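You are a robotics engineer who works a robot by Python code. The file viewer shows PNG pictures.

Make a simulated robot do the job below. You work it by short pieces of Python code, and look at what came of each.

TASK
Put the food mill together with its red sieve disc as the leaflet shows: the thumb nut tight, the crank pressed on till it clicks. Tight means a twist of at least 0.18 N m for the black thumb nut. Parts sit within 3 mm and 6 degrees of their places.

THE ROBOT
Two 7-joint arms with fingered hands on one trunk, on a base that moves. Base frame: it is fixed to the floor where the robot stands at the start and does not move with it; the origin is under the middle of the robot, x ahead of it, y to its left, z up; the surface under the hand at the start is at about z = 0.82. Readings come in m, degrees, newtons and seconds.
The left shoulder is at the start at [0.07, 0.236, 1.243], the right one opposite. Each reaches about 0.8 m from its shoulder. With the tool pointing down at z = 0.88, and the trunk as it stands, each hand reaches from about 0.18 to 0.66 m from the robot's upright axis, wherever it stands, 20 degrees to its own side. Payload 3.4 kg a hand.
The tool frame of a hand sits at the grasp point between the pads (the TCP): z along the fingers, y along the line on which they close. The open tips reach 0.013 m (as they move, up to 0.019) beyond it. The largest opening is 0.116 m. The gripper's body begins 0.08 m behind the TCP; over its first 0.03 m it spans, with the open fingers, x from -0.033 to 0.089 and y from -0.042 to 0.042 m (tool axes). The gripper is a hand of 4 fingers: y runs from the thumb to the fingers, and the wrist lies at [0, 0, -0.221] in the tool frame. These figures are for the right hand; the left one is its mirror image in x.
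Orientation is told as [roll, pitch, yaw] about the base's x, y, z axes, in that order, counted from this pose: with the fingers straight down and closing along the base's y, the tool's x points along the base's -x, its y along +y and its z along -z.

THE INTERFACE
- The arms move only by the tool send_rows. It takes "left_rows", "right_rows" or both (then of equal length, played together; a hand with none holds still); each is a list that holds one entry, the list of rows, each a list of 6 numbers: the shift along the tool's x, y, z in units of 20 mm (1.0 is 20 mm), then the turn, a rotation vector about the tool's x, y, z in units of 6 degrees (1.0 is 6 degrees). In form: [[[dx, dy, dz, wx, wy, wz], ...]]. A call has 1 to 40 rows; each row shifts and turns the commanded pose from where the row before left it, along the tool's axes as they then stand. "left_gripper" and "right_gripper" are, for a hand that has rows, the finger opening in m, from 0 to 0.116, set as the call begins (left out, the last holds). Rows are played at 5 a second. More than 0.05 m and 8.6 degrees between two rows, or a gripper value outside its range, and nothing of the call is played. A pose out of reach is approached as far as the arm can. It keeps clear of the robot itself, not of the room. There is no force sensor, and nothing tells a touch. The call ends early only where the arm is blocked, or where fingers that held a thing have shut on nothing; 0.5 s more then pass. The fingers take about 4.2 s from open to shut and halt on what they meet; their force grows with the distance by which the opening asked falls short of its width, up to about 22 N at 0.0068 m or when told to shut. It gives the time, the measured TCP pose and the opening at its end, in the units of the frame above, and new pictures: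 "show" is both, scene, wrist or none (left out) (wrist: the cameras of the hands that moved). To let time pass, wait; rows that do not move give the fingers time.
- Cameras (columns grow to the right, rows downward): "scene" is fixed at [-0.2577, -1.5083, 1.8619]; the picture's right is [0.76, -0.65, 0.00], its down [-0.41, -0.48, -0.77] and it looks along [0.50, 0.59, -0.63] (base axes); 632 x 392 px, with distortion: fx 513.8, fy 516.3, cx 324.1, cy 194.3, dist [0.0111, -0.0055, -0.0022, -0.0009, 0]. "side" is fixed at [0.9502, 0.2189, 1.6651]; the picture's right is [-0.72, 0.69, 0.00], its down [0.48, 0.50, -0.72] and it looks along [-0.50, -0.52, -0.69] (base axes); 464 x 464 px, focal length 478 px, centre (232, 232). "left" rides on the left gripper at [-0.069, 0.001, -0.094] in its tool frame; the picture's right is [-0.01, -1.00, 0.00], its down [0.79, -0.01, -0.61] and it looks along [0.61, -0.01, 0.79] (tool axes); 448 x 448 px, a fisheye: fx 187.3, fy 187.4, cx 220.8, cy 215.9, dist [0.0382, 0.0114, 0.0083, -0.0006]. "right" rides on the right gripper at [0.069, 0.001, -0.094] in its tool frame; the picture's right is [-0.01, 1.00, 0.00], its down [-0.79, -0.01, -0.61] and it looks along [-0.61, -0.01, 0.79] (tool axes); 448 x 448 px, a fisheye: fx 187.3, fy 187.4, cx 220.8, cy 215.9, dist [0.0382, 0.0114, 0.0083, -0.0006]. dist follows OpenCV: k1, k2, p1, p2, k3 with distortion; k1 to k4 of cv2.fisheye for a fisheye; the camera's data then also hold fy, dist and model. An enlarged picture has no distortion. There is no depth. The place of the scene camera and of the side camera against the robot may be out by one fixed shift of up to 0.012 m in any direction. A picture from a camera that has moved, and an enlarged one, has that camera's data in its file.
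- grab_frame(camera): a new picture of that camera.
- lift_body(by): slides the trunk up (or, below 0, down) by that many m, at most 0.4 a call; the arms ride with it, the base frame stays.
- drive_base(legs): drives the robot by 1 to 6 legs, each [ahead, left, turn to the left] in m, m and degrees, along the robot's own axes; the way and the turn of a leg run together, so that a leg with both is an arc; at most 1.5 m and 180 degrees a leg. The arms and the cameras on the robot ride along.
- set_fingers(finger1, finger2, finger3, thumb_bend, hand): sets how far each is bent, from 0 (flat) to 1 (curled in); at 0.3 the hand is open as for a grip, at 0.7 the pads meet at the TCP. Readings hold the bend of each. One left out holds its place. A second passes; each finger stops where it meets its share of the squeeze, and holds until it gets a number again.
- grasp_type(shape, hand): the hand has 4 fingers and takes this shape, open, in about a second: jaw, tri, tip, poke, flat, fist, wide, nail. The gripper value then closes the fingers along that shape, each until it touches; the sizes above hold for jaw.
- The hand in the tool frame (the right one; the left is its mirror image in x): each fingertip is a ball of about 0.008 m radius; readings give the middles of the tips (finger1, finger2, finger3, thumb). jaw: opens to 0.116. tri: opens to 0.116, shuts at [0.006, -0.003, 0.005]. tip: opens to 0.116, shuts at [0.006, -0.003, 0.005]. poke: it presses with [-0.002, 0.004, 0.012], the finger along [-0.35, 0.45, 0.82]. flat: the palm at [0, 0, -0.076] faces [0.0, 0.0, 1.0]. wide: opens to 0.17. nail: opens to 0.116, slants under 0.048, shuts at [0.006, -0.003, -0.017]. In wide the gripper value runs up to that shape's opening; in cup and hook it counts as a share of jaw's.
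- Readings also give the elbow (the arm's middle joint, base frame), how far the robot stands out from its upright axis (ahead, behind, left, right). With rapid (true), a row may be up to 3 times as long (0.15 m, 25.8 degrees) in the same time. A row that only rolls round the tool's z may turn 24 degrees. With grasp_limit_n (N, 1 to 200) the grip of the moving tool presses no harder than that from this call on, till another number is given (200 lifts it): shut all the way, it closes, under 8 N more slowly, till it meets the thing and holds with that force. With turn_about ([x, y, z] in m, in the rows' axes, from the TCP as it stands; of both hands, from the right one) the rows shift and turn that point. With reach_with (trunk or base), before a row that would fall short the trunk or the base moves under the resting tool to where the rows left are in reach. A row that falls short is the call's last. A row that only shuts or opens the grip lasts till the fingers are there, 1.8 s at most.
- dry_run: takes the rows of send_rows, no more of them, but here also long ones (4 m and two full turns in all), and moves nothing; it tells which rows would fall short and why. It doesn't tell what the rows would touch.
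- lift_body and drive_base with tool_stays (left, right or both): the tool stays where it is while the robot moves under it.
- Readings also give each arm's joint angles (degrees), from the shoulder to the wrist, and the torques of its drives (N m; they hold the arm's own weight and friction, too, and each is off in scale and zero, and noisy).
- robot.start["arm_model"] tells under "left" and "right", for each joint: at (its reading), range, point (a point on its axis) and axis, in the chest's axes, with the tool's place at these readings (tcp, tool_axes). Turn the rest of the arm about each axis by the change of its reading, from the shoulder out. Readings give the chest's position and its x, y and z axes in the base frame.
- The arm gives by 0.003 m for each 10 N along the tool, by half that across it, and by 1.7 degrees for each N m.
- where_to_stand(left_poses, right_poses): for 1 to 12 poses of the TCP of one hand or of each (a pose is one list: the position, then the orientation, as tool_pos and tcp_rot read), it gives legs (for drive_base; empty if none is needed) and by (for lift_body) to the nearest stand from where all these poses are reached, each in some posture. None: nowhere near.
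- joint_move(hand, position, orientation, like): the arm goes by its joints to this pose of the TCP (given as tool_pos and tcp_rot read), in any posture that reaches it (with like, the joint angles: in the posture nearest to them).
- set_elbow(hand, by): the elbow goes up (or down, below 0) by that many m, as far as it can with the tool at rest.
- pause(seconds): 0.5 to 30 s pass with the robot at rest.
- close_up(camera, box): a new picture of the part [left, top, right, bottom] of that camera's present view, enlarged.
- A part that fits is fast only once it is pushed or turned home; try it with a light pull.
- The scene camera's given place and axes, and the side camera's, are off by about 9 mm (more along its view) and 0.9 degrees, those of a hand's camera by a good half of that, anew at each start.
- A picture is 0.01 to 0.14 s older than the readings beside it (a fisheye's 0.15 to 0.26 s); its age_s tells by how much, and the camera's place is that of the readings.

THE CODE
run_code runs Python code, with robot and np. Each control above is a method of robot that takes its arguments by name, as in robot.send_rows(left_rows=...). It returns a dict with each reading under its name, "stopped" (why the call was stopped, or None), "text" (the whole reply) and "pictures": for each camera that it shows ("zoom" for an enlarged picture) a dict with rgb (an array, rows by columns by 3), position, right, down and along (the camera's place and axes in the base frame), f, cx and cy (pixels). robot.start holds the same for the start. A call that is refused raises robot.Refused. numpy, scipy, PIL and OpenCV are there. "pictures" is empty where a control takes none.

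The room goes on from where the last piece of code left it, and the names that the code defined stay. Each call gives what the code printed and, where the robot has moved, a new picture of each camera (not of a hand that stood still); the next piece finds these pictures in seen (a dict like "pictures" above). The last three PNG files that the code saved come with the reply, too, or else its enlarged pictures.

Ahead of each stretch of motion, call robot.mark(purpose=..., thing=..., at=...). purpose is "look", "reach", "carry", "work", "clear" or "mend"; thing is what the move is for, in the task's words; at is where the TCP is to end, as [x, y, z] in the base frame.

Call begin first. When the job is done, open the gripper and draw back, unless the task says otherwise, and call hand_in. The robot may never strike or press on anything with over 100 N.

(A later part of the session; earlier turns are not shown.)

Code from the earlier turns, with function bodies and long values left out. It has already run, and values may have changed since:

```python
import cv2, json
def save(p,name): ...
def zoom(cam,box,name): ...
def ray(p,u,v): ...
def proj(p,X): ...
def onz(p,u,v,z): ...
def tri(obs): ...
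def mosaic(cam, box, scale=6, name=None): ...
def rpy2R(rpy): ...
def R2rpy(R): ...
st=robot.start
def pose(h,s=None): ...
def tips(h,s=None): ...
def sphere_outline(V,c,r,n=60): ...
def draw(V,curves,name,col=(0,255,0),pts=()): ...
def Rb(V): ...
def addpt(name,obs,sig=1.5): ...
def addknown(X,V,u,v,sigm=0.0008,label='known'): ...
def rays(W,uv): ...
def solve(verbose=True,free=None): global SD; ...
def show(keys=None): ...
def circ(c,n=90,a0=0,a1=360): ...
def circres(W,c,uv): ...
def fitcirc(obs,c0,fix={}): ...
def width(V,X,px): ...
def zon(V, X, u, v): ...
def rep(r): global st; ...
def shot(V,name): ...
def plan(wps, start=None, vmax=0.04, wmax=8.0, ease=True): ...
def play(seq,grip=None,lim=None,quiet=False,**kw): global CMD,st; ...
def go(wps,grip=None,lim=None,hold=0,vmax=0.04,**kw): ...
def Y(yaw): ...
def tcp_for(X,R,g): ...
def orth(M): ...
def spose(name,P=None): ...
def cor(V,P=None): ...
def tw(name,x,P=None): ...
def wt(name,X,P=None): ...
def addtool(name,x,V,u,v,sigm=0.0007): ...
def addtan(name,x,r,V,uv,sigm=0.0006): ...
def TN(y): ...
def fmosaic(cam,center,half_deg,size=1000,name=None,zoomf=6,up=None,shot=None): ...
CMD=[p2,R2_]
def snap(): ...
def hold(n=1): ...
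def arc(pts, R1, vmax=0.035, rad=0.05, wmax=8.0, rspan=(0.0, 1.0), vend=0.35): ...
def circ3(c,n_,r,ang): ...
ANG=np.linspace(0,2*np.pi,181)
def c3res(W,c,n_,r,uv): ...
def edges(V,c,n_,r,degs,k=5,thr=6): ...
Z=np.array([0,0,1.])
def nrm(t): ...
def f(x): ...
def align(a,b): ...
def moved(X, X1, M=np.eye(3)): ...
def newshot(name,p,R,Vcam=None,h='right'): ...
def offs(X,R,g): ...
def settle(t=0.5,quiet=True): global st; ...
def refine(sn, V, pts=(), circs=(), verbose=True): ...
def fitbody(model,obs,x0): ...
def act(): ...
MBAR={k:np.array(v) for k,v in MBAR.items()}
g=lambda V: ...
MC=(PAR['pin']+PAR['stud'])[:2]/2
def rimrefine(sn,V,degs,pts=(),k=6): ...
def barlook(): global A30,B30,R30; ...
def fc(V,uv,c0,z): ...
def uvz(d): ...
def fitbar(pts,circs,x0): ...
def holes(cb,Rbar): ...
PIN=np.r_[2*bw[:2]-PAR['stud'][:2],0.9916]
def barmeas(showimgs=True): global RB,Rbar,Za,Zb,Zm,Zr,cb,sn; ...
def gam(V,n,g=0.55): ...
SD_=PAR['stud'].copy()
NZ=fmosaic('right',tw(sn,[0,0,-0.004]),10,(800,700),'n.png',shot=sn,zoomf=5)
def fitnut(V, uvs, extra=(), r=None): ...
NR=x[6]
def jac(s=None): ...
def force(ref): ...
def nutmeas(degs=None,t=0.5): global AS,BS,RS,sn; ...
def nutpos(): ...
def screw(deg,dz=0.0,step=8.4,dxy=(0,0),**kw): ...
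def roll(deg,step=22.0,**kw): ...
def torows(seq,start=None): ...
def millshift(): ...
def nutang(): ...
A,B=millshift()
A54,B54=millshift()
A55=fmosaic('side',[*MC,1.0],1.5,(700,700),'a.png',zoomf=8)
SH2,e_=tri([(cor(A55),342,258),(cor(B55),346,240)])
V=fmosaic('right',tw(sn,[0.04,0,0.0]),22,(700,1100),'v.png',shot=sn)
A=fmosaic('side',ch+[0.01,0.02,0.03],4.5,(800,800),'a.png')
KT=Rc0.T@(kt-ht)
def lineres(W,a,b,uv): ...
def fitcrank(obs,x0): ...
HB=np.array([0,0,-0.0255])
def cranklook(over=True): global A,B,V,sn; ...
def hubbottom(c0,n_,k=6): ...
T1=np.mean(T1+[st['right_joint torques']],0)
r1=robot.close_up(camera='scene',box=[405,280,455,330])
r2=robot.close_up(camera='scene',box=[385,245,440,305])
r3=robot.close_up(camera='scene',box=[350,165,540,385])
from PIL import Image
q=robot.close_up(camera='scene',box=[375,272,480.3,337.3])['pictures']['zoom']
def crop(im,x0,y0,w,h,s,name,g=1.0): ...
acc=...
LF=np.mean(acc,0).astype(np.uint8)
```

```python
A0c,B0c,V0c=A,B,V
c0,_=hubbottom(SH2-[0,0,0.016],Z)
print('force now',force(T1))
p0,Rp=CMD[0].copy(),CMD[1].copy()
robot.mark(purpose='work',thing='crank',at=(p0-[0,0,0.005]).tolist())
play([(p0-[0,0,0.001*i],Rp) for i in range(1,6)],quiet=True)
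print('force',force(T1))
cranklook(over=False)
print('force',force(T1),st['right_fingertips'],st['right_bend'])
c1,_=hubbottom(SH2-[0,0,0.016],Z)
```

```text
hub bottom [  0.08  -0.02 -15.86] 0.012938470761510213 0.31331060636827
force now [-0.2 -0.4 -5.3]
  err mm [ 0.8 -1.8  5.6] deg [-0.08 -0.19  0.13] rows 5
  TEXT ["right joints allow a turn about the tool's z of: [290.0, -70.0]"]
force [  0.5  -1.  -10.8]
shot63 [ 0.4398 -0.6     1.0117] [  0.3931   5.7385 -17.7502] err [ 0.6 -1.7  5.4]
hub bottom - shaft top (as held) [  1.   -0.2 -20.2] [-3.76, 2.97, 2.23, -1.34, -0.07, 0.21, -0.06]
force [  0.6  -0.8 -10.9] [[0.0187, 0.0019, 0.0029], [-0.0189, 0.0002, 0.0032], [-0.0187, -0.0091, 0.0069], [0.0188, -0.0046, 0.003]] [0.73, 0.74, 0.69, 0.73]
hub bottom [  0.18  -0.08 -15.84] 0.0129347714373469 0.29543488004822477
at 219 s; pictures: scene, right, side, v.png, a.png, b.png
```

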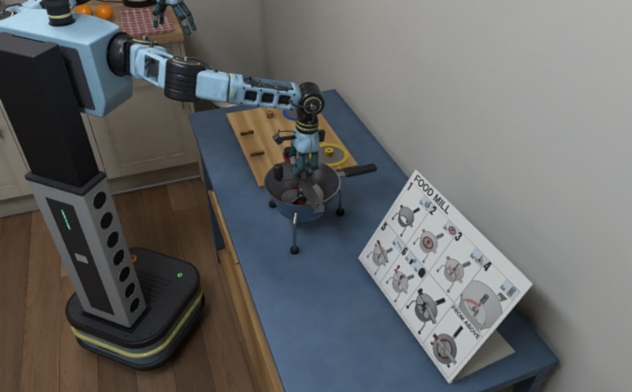

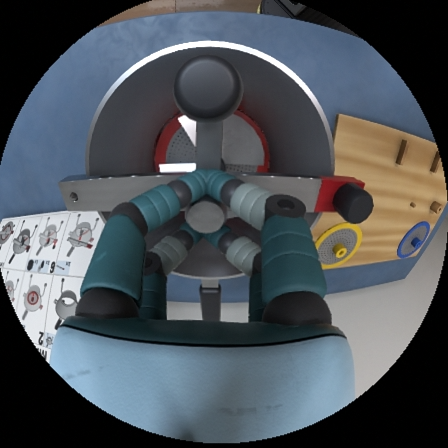

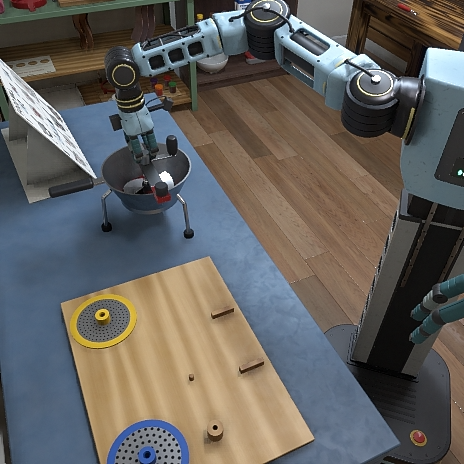

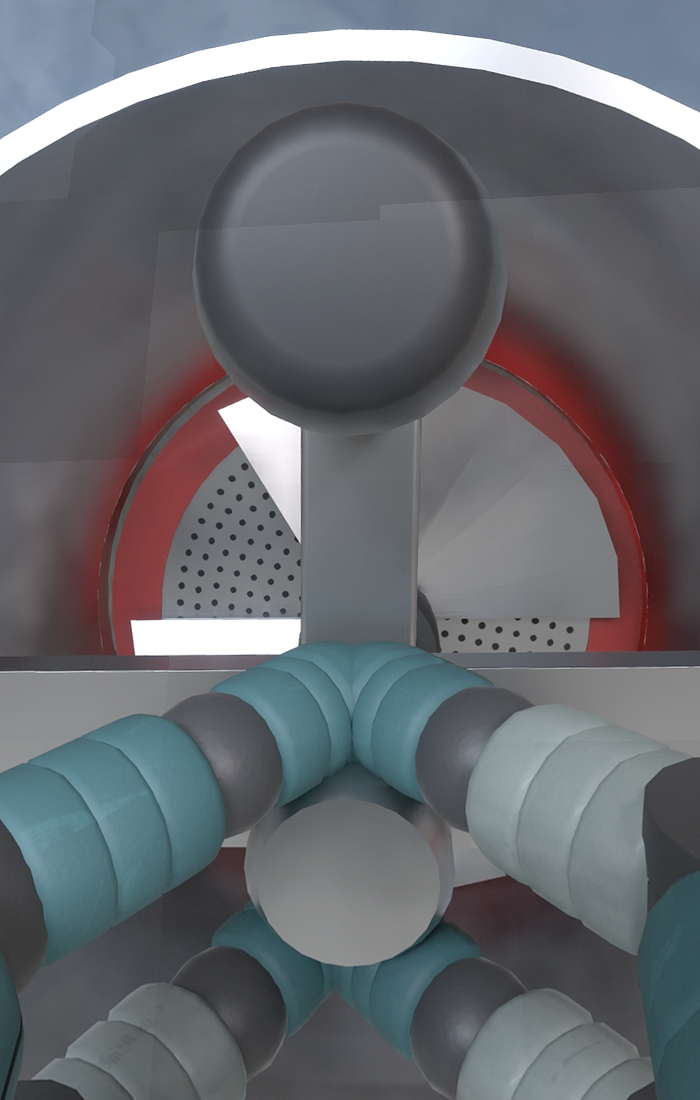

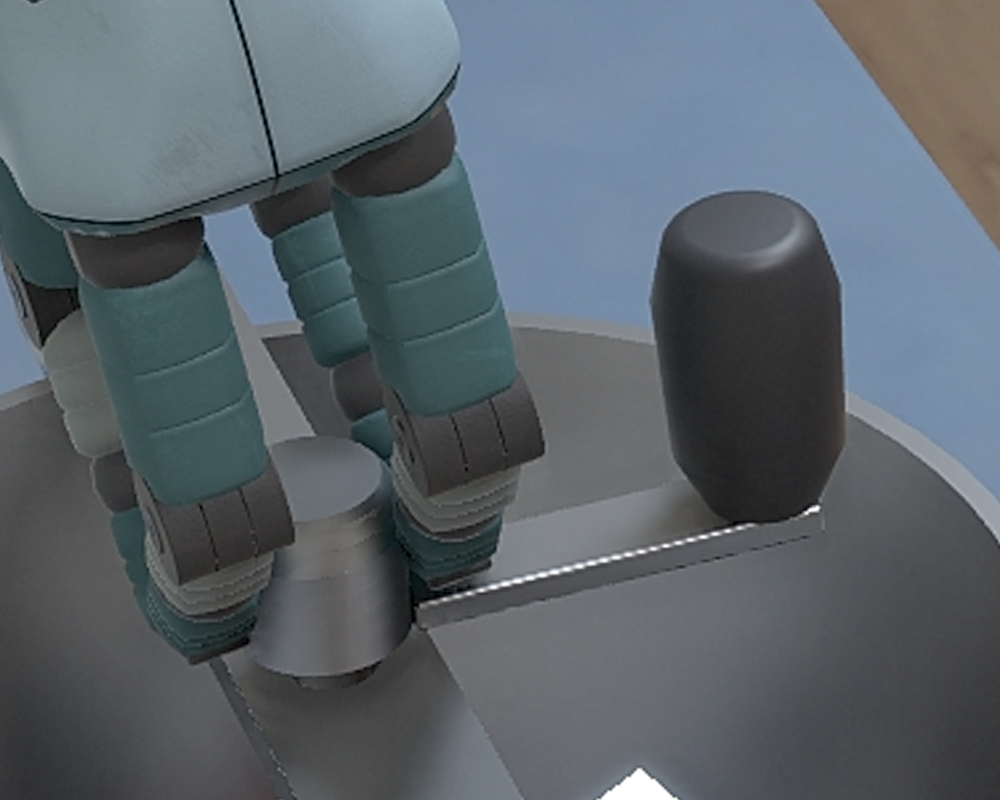

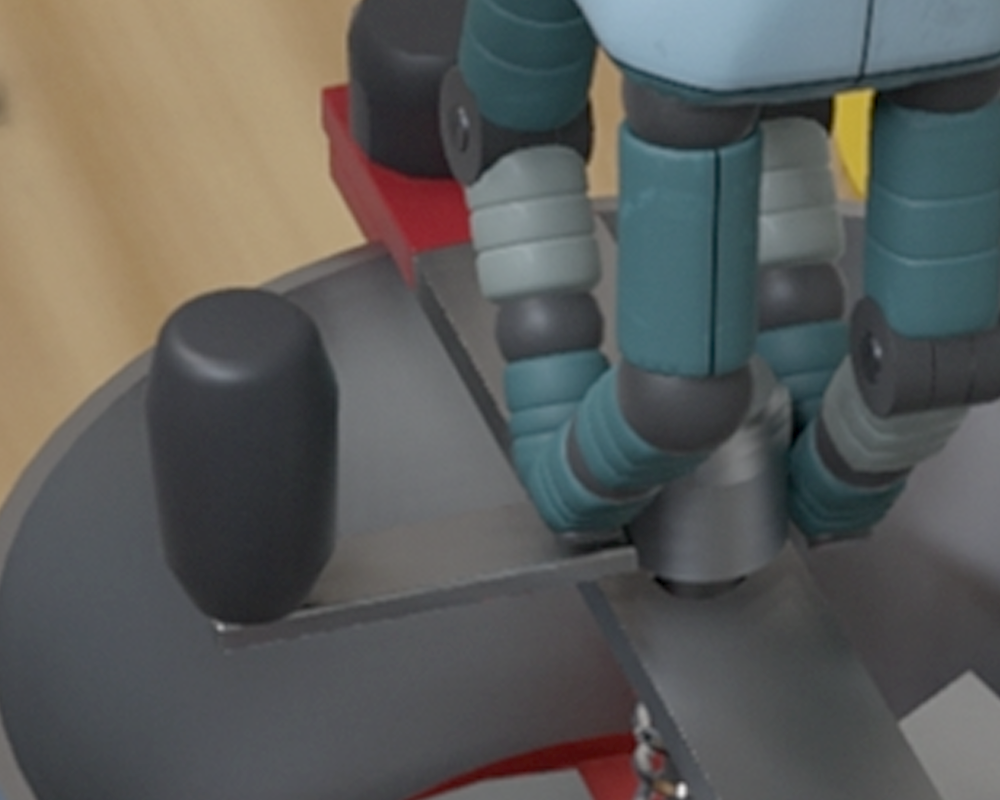

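```python
p0,Rp=CMD[0].copy(),CMD[1].copy()
dv=np.array([-0.0008,0.0005,-0.006])
robot.mark(purpose='work',thing='crank',at=(p0+dv).tolist())
play([(p0+dv*i/5,Rp) for i in range(1,6)],quiet=True)
print('force',force(T1))
cranklook(over=False)
print('force',force(T1),st['right_fingertips'],st['right_bend'])
c1,_=hubbottom(SH2-[0,0,0.016],Z)
```

```text
err mm [-0.8 -0.7 11.3] deg [-0.02 -0.    0.13] rows 5
  TEXT ["right joints allow a turn about the tool's z of: [290.0, -70.0]"]
force [  0.1  -0.6 -22.5]
shot64 [ 0.4374 -0.5975  1.0114] [  0.3198   5.9511 -17.7917] err [-0.9  0.2 11.1]
hub bottom - shaft top (as held) [ -1.4   2.2 -20.5] [-3.37, 1.39, -0.95, -0.13, 0.07, 0.22, -0.05]
force [ -0.2   0.1 -21.9] [[0.0182, 0.0029, 0.0028], [-0.0185, 0.0003, 0.0019], [-0.0187, -0.0091, 0.0069], [0.0193, -0.0043, 0.0029]] [0.73, 0.74, 0.68, 0.73]
hub bottom [ -1.55   0.43 -15.72] 0.012954795702295104 0.46875892455477935
at 221 s; pictures: scene, side, v.png, a.png, b.png
```

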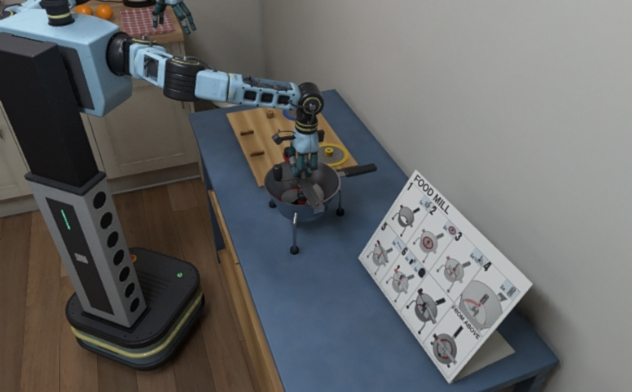

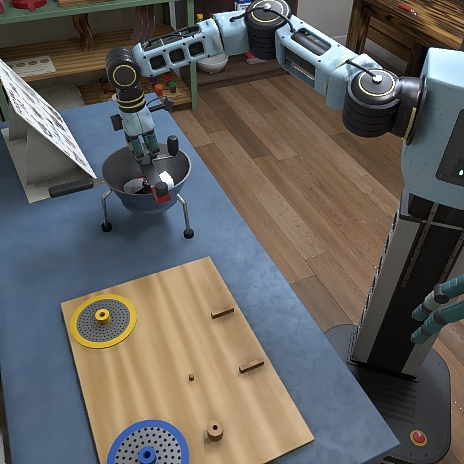

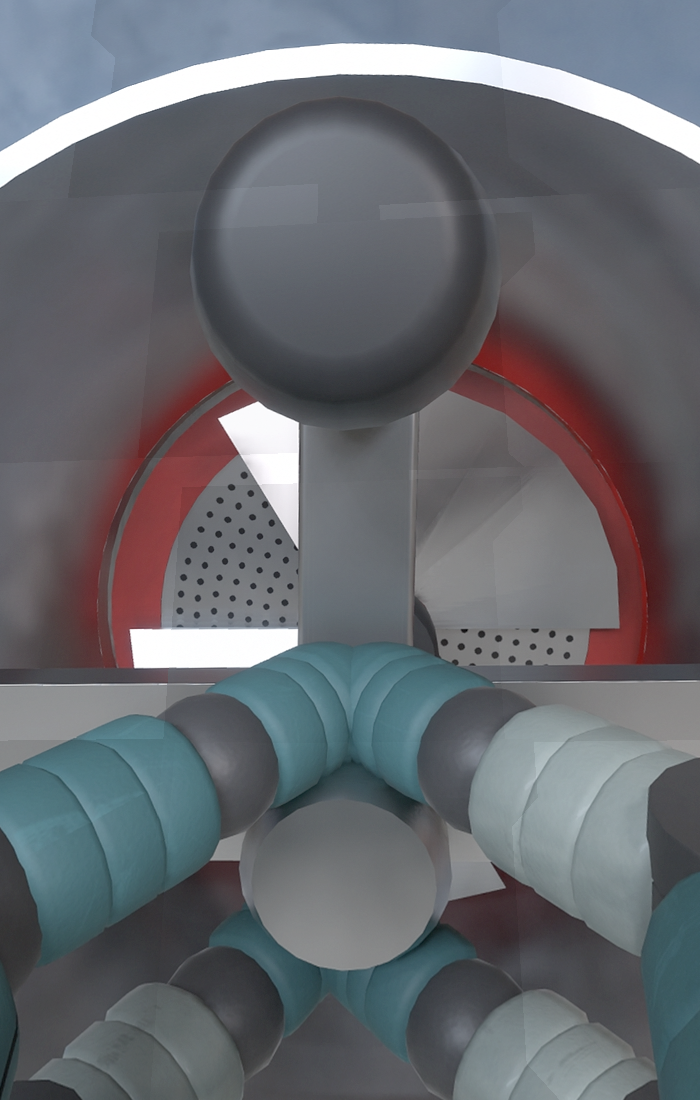

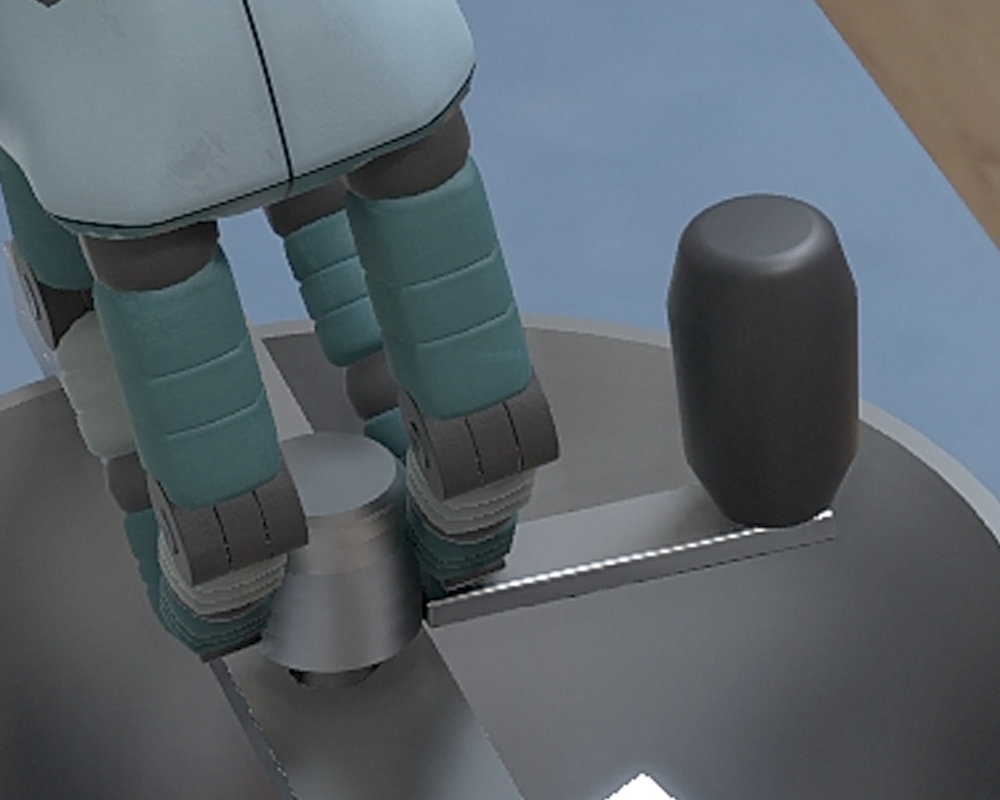

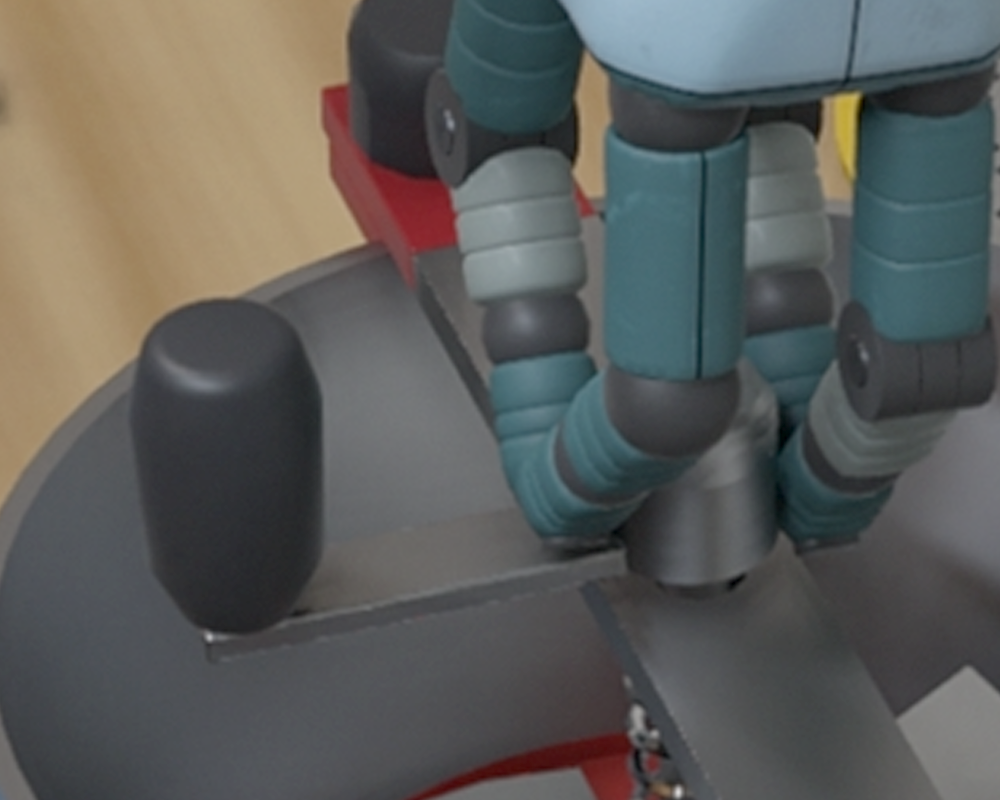

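```python
p0,Rp=CMD[0].copy(),CMD[1].copy()
dv=np.array([0.0010,-0.0005,0.0135])
robot.mark(purpose='work',thing='crank',at=(p0+dv).tolist())
play([(p0+dv*f_,Rp) for f_ in (0.25,0.5,0.7,0.8,0.9,1.0)],quiet=True)
print('force',force(T1))
cranklook(over=False)
print('force',force(T1),st['right_fingertips'],st['right_bend'])
c1,_=hubbottom(SH2-[0,0,0.016],Z,k=12)
```

```text
err mm [-1.2 -1.1  0.1] deg [ 0.04 -0.13  0.32] rows 6
  TEXT ["right joints allow a turn about the tool's z of: [290.0, -70.0]"]
force [-0.1 -0.3  2. ]
shot65 [ 0.4391 -0.5992  1.0142] [  0.5022   5.8846 -17.6813] err [-0.3 -1.   0.4]
hub bottom - shaft top (as held) [  0.4   0.6 -17.7] [-3.87, 5.02, 5.39, -2.26, -0.03, -0.1, -0.1]
force [ 0.4 -0.5  1. ] [[0.0189, 0.002, 0.0033], [-0.0193, -0.0002, 0.0027], [-0.0187, -0.0091, 0.0069], [0.0194, -0.0044, 0.0043]] [0.73, 0.74, 0.68, 0.71]
hub bottom [  0.94   1.42 -15.7 ] 0.012918671372374388 0.9151358303353442
at 223 s; pictures: scene, right, side, v.png, a.png, b.png
```

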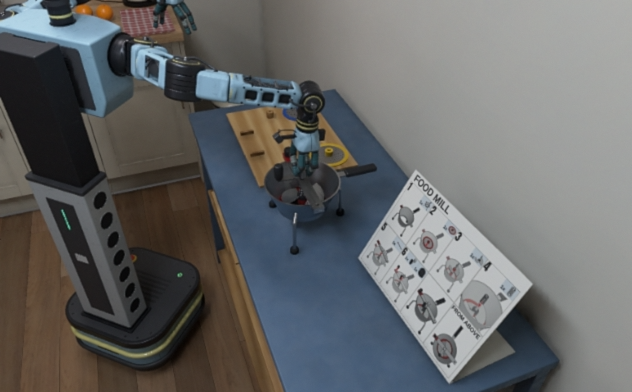

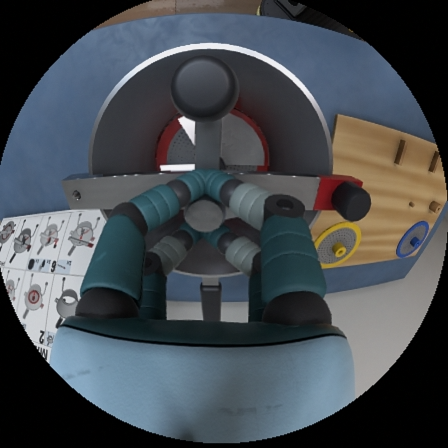

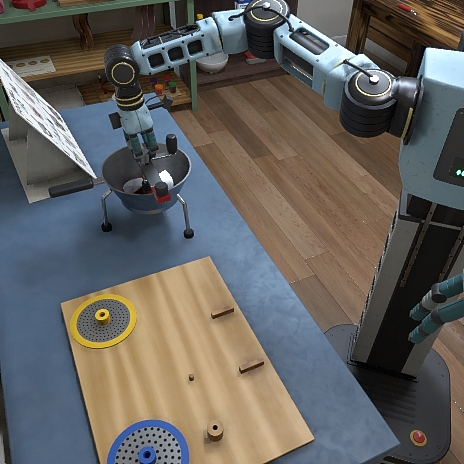

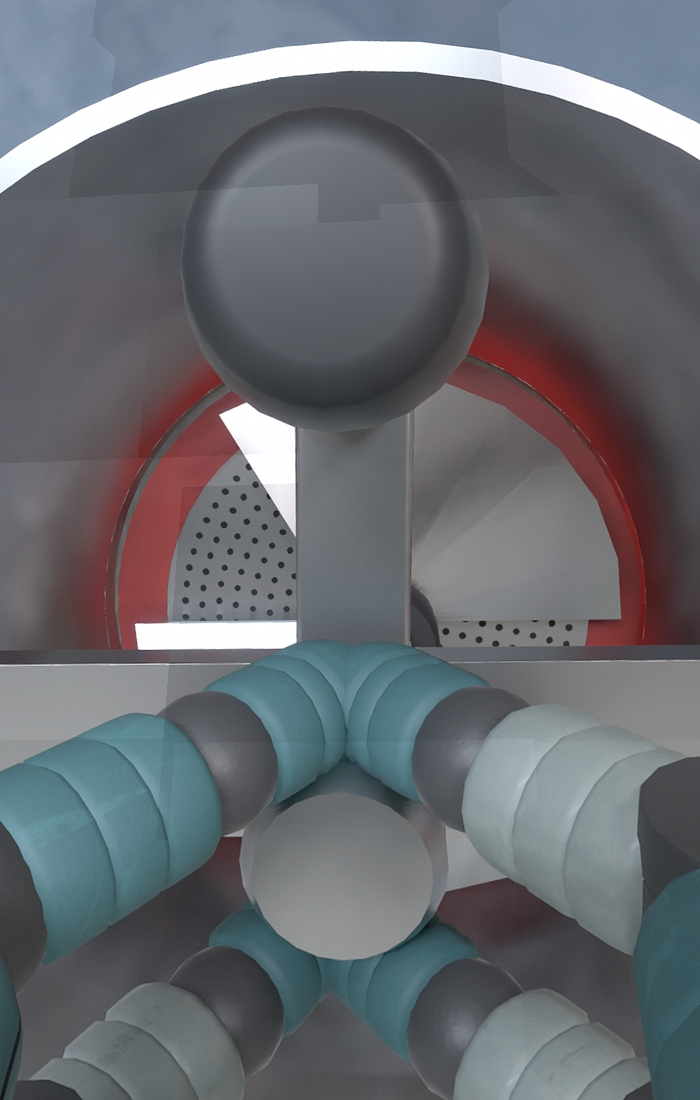

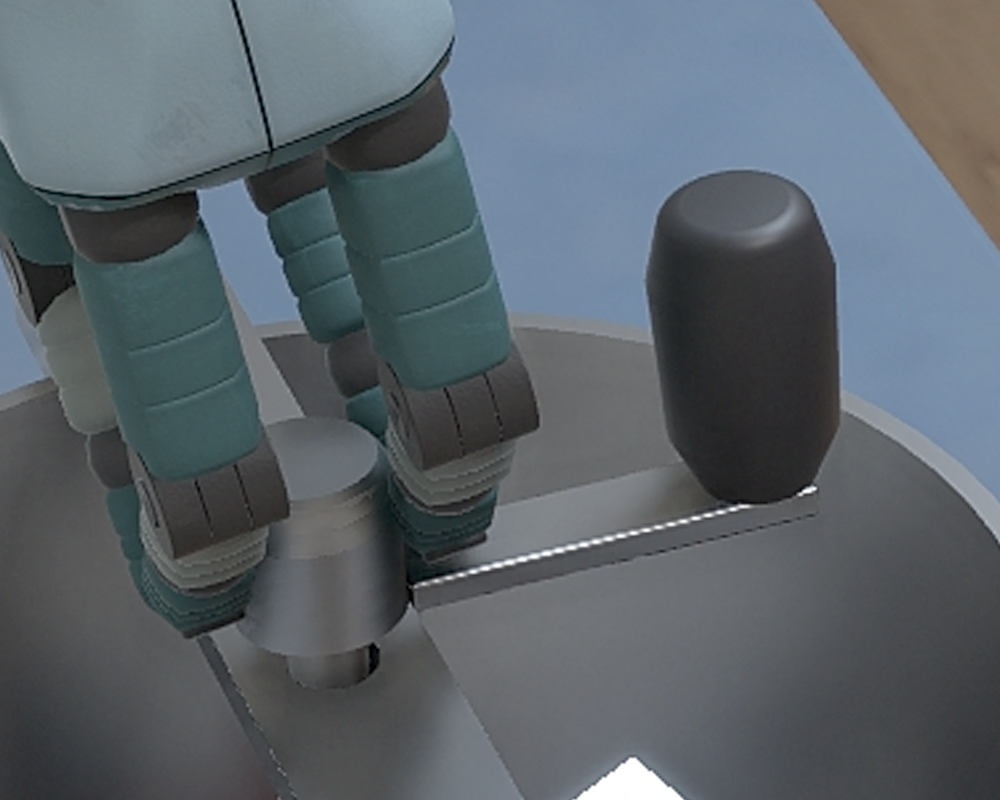

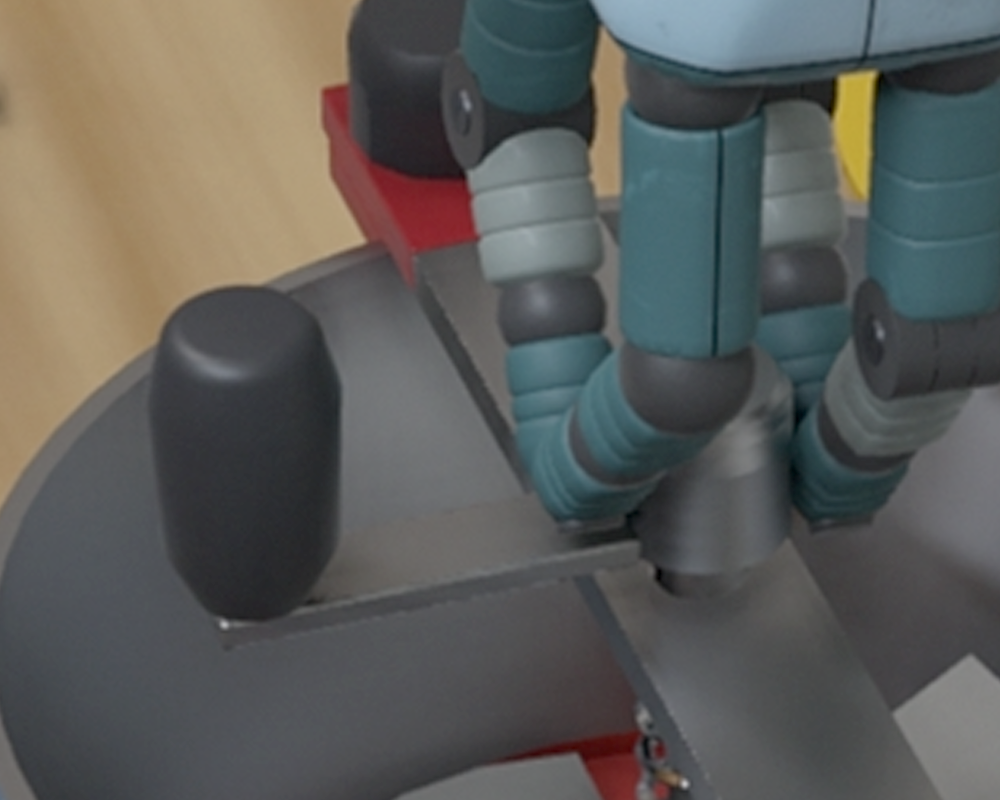

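```python
A1c,B1c=A,B
def track(E0,E1,pt,h=30,s=35):
    g0=cv2.cvtColor(E0['rgb'],cv2.COLOR_RGB2GRAY).astype(np.float32); g1=cv2.cvtColor(E1['rgb'],cv2.COLOR_RGB2GRAY).astype(np.float32)
    g0=cv2.copyMakeBorder(g0,80,80,80,80,cv2.BORDER_REPLICATE); g1=cv2.copyMakeBorder(g1,80,80,80,80,cv2.BORDER_REPLICATE)
    x,y=pt[0]+80,pt[1]+80
    m=cv2.matchTemplate(g1[y-h-s:y+h+s,x-h-s:x+h+s],g0[y-h:y+h,x-h:x+h],cv2.TM_CCOEFF_NORMED)
    j,i=np.unravel_index(m.argmax(),m.shape)
    pk=lambda a,b,c:0.5*(a-c)/(a-2*b+c)
    return np.array(pt)+[i-s+pk(*m[j,i-1:i+2]),j-s+pk(*m[j-1:j+2,i])],m.max()
def ix(pa,pb,EA,EB):
    a,b=cor(EA),cor(EB); M=np.zeros((3,3)); v=np.zeros(3)
    for C,p in((a,pa),(b,pb)):
        d=(p[0]-C['cx'])/C['f']*C['right']+(p[1]-C['cy'])/C['f']*C['down']+C['along']; d/=np.linalg.norm(d)
        P=np.eye(3)-np.outer(d,d); M+=P; v+=P@C['position']
    return np.linalg.solve(M,v)
for nm_,pa,pb in(('knob',(745,225),(240,325)),):
    qa,sa=track(A0c,A1c,pa,h=50,s=30); qb,sb=track(B0c,B1c,pb,h=50,s=30)
    print(nm_,(qa-pa).round(1),(qb-pb).round(1),sa,sb,((ix(qa,qb,A1c,B1c)-ix(pa,pb,A0c,B0c))*1000).round(2))
for E0,E1,pt in((A0c,A1c,(640,770)),(B0c,B1c,(968,675)),(B0c,B1c,(578,772)),(A0c,A1c,(335,470))):
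    q_,s_=track(E0,E1,pt,h=22); print(pt,(q_-pt).round(1),s_)
for E in(A1c,B1c):
    X0=SH2-[0,0,0.08]; print('px per mm up',(proj(cor(E),np.array([X0+[0,0,0.001]]))-proj(cor(E),np.array([X0]))).round(2))
c1,_=hubbottom(SH2+[0,-0.001,-0.0135],Z,k=8)
# leaflet: projective camera from bar and nut points (u,v,z mm from the bar's top)
P=lambda o,x,y:np.array(o)+np.array([x,y])/14
o0,o1,o2=(240,88),(275,165),(315,255)
print(repr(A55.keys()))
save(A54,'a.png'); save(A55,'b.png')
```

```text
knob [ -5.6 -20.7] [ 3.6 -2.8] 0.9935403 0.99627346 [-0.91 -2.2   2.16]
(640, 770) [ -7.1 -12. ] 0.9826932
(968, 675) [  1.4 -16.5] 0.99675
(578, 772) [  0.6 -14.7] 0.9516025
(335, 470) [-20.3 -17.9] 0.988706
px per mm up [[-0.68 -5.22]]
px per mm up [[-0.05 -5.17]]
hub bottom [ -0.37  -1.44 -13.23] 0.013004155272886649 0.3435063887945232
dict_keys(['position', 'right', 'down', 'along', 'f', 'cx', 'cy', 'cam', 'base', 'shot', 'rgb', '_R'])
at 223 s; pictures: a.png, b.png
```

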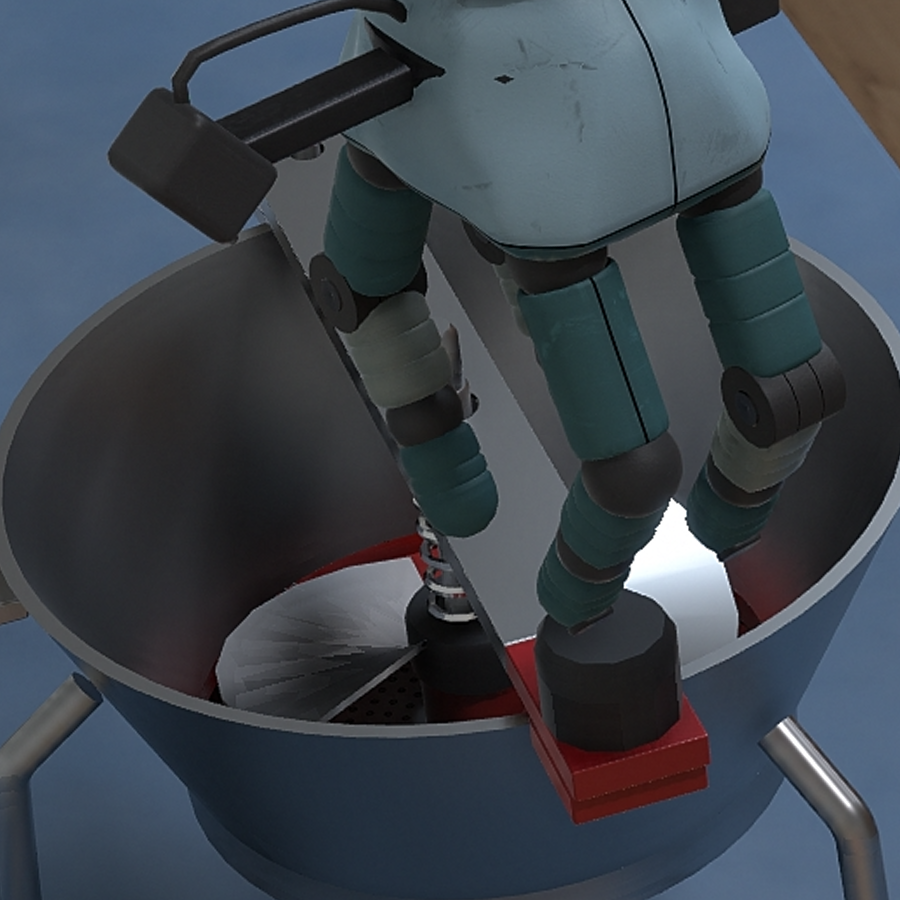

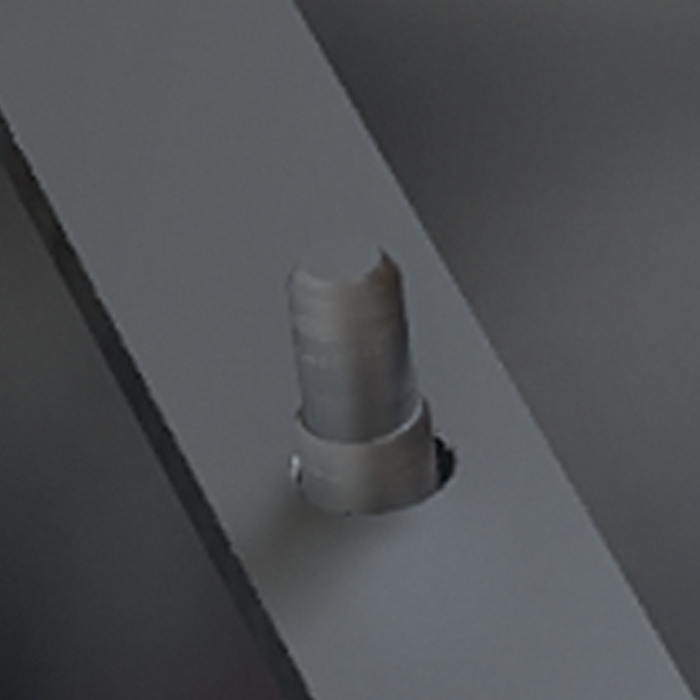

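```python
W=cor(A55)
draw(A55,[proj(W,circ3(SH2-[0,0,0.016],Z,0.006,ANG)),proj(W,circ3(SH2,Z,0.004,ANG))],'s.png')
p0,Rp=CMD[0].copy(),CMD[1].copy()
dv=np.array([0.0002,0.0010,0.0022])
robot.mark(purpose='work',thing='crank',at=(p0+dv).tolist())
play([(p0+dv*f_,Rp) for f_ in (0.5,1.0)],quiet=True)
print('force',force(T1))
cranklook(over=False)
print('force',force(T1),st['right_fingertips'],st['right_bend'])
c1,_=hubbottom(SH2+[0,-0.0005,-0.0125],Z,k=8)
for E0,E1,pt in((A0c,A,(640,770)),(B0c,B,(968,675)),(B0c,B,(578,772)),(B0c,B,(335,100))):
    q_,s_=track(E0,E1,pt,h=22); print(pt,(q_-pt).round(1),s_)
draw(A55,[proj(W,circ3(SH2-[0,0,0.016],Z,0.006,ANG)),proj(W,circ3(SH2,Z,0.004,ANG))],'s.png')
```

```text
err mm [ 0.8 -3.2  1.1] deg [ 0.04 -0.13  0.32] rows 2
  TEXT ["right joints allow a turn about the tool's z of: [290.0, -70.0]"]
force [-0.   0.4  5.2]
shot66 [ 0.4399 -0.5994  1.017 ] [  0.4595   5.9925 -17.699 ] err [ 0.3 -2.2  1. ]
hub bottom - shaft top (as held) [  1.1   0.4 -14.9] [-3.87, 5.25, 6.37, -2.41, 0.14, -0.19, -0.05]
force [0.7 0.2 4.3] [[0.0191, 0.0018, 0.003], [-0.0189, 0.0, 0.002], [-0.0187, -0.0078, 0.0056], [0.0194, -0.0044, 0.0043]] [0.73, 0.74, 0.7, 0.71]
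hub bottom [  0.01  -0.76 -12.84] 0.012963163649157734 0.3558263432292912
(640, 770) [-11.3 -22. ] 0.98366666
(968, 675) [ -3.6 -15.1] 0.99694544
(578, 772) [-5.1 -7.8] 0.98067325
(335, 100) [-0.  0.] 0.99954027
at 224 s; pictures: scene, side, a.png, b.png, s.png
```

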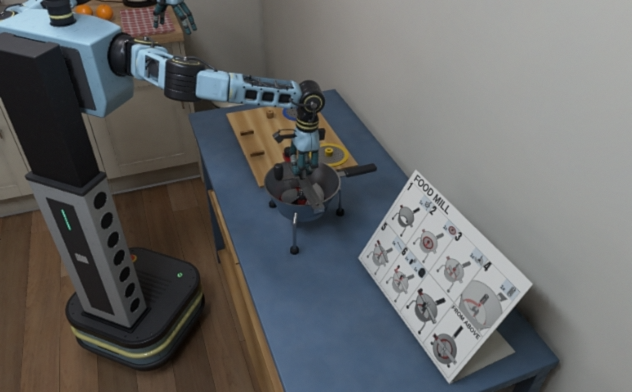

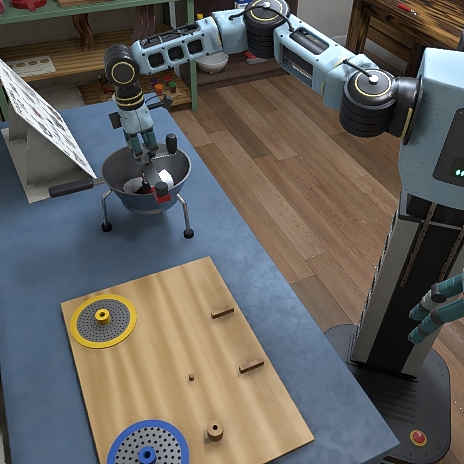

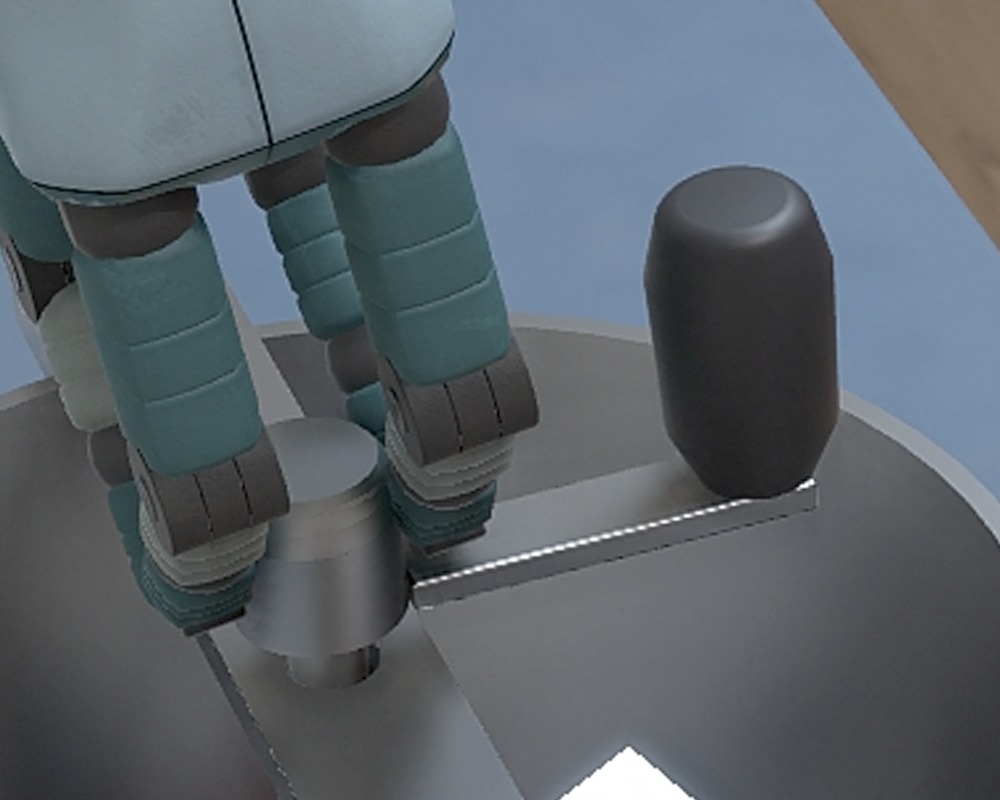

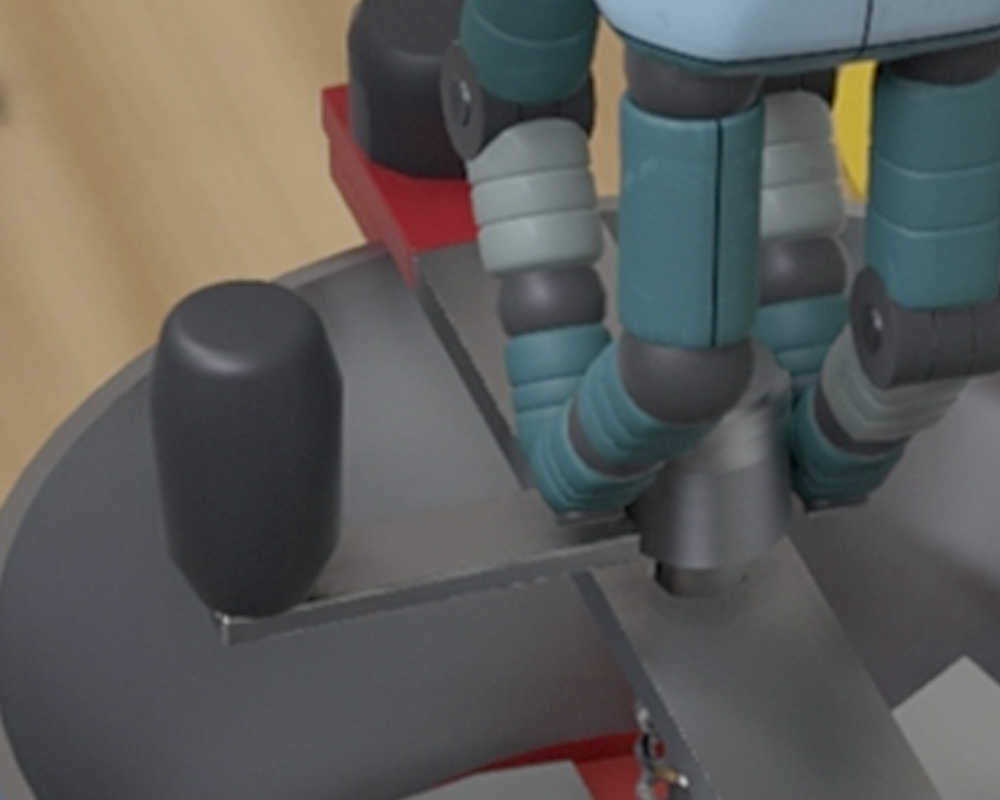

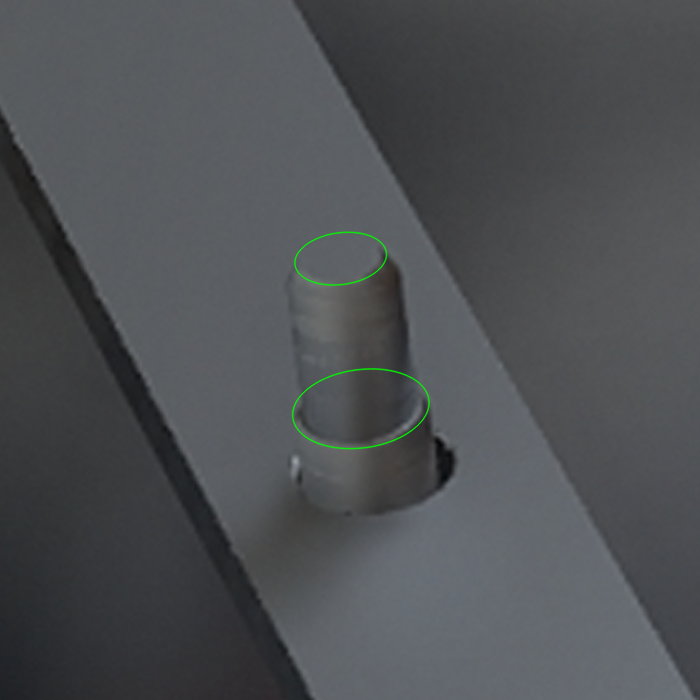

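```python
p0,Rp=CMD[0].copy(),CMD[1].copy()
dv=np.array([-0.0004,-0.0008,-0.0065])
robot.mark(purpose='work',thing='crank',at=(p0+dv).tolist())
play([(p0+dv*f_,Rp) for f_ in (0.4,0.75,1.0)],quiet=True)
print('force',force(T1))
cranklook(over=False)
print('force',force(T1),st['right_fingertips'],st['right_bend'])
c1,_=hubbottom(SH2+[0,0,-0.016],Z,k=8)
for E0,E1,pt in((A0c,A,(640,770)),(B0c,B,(968,675)),(B0c,B,(578,772)),(B0c,B,(335,100))):
    q_,s_=track(E0,E1,pt,h=22); print(pt,(q_-pt).round(1),s_)
pa,pb=(745,225),(240,325)
qa,sa=track(A0c,A,pa,h=50,s=30); qb,sb=track(B0c,B,pb,h=50,s=30)
print('knob',((ix(qa,qb,A,B)-ix(pa,pb,A0c,B0c))*1000).round(2))
```

```text
err mm [ 0.2 -1.1  3.2] deg [-0.08 -0.19  0.33] rows 3
  TEXT ["right joints allow a turn about the tool's z of: [290.0, -70.0]"]
force [-0.6 -0.  -2.9]
shot67 [ 0.4386 -0.6     1.0119] [  0.3912   5.8255 -17.6249] err [-0.5 -2.   2.4]
hub bottom - shaft top (as held) [ -0.1  -0.3 -20. ] [-4.0, 4.45, 3.9, -1.98, -0.07, -0.27, -0.04]
force [-0.7 -0.1 -3.3] [[0.0194, 0.0035, 0.0025], [-0.0191, 0.0005, 0.0025], [-0.0193, -0.0075, 0.0069], [0.0194, -0.0044, 0.0043]] [0.73, 0.74, 0.69, 0.72]
hub bottom [ -0.06  -0.63 -15.79] 0.012915202471896642 0.4118033191378576
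(640, 770) [-13.7  -4.5] 0.9780279
(968, 675) [-7.2 -6.4] 0.9962277
(578, 772) [-8.7  3.4] 0.99542546
(335, 100) [0. 0.] 0.99952507
knob [-1.12 -2.8  -0.18]
at 226 s; pictures: scene, right, side, v.png, a.png, b.png
```

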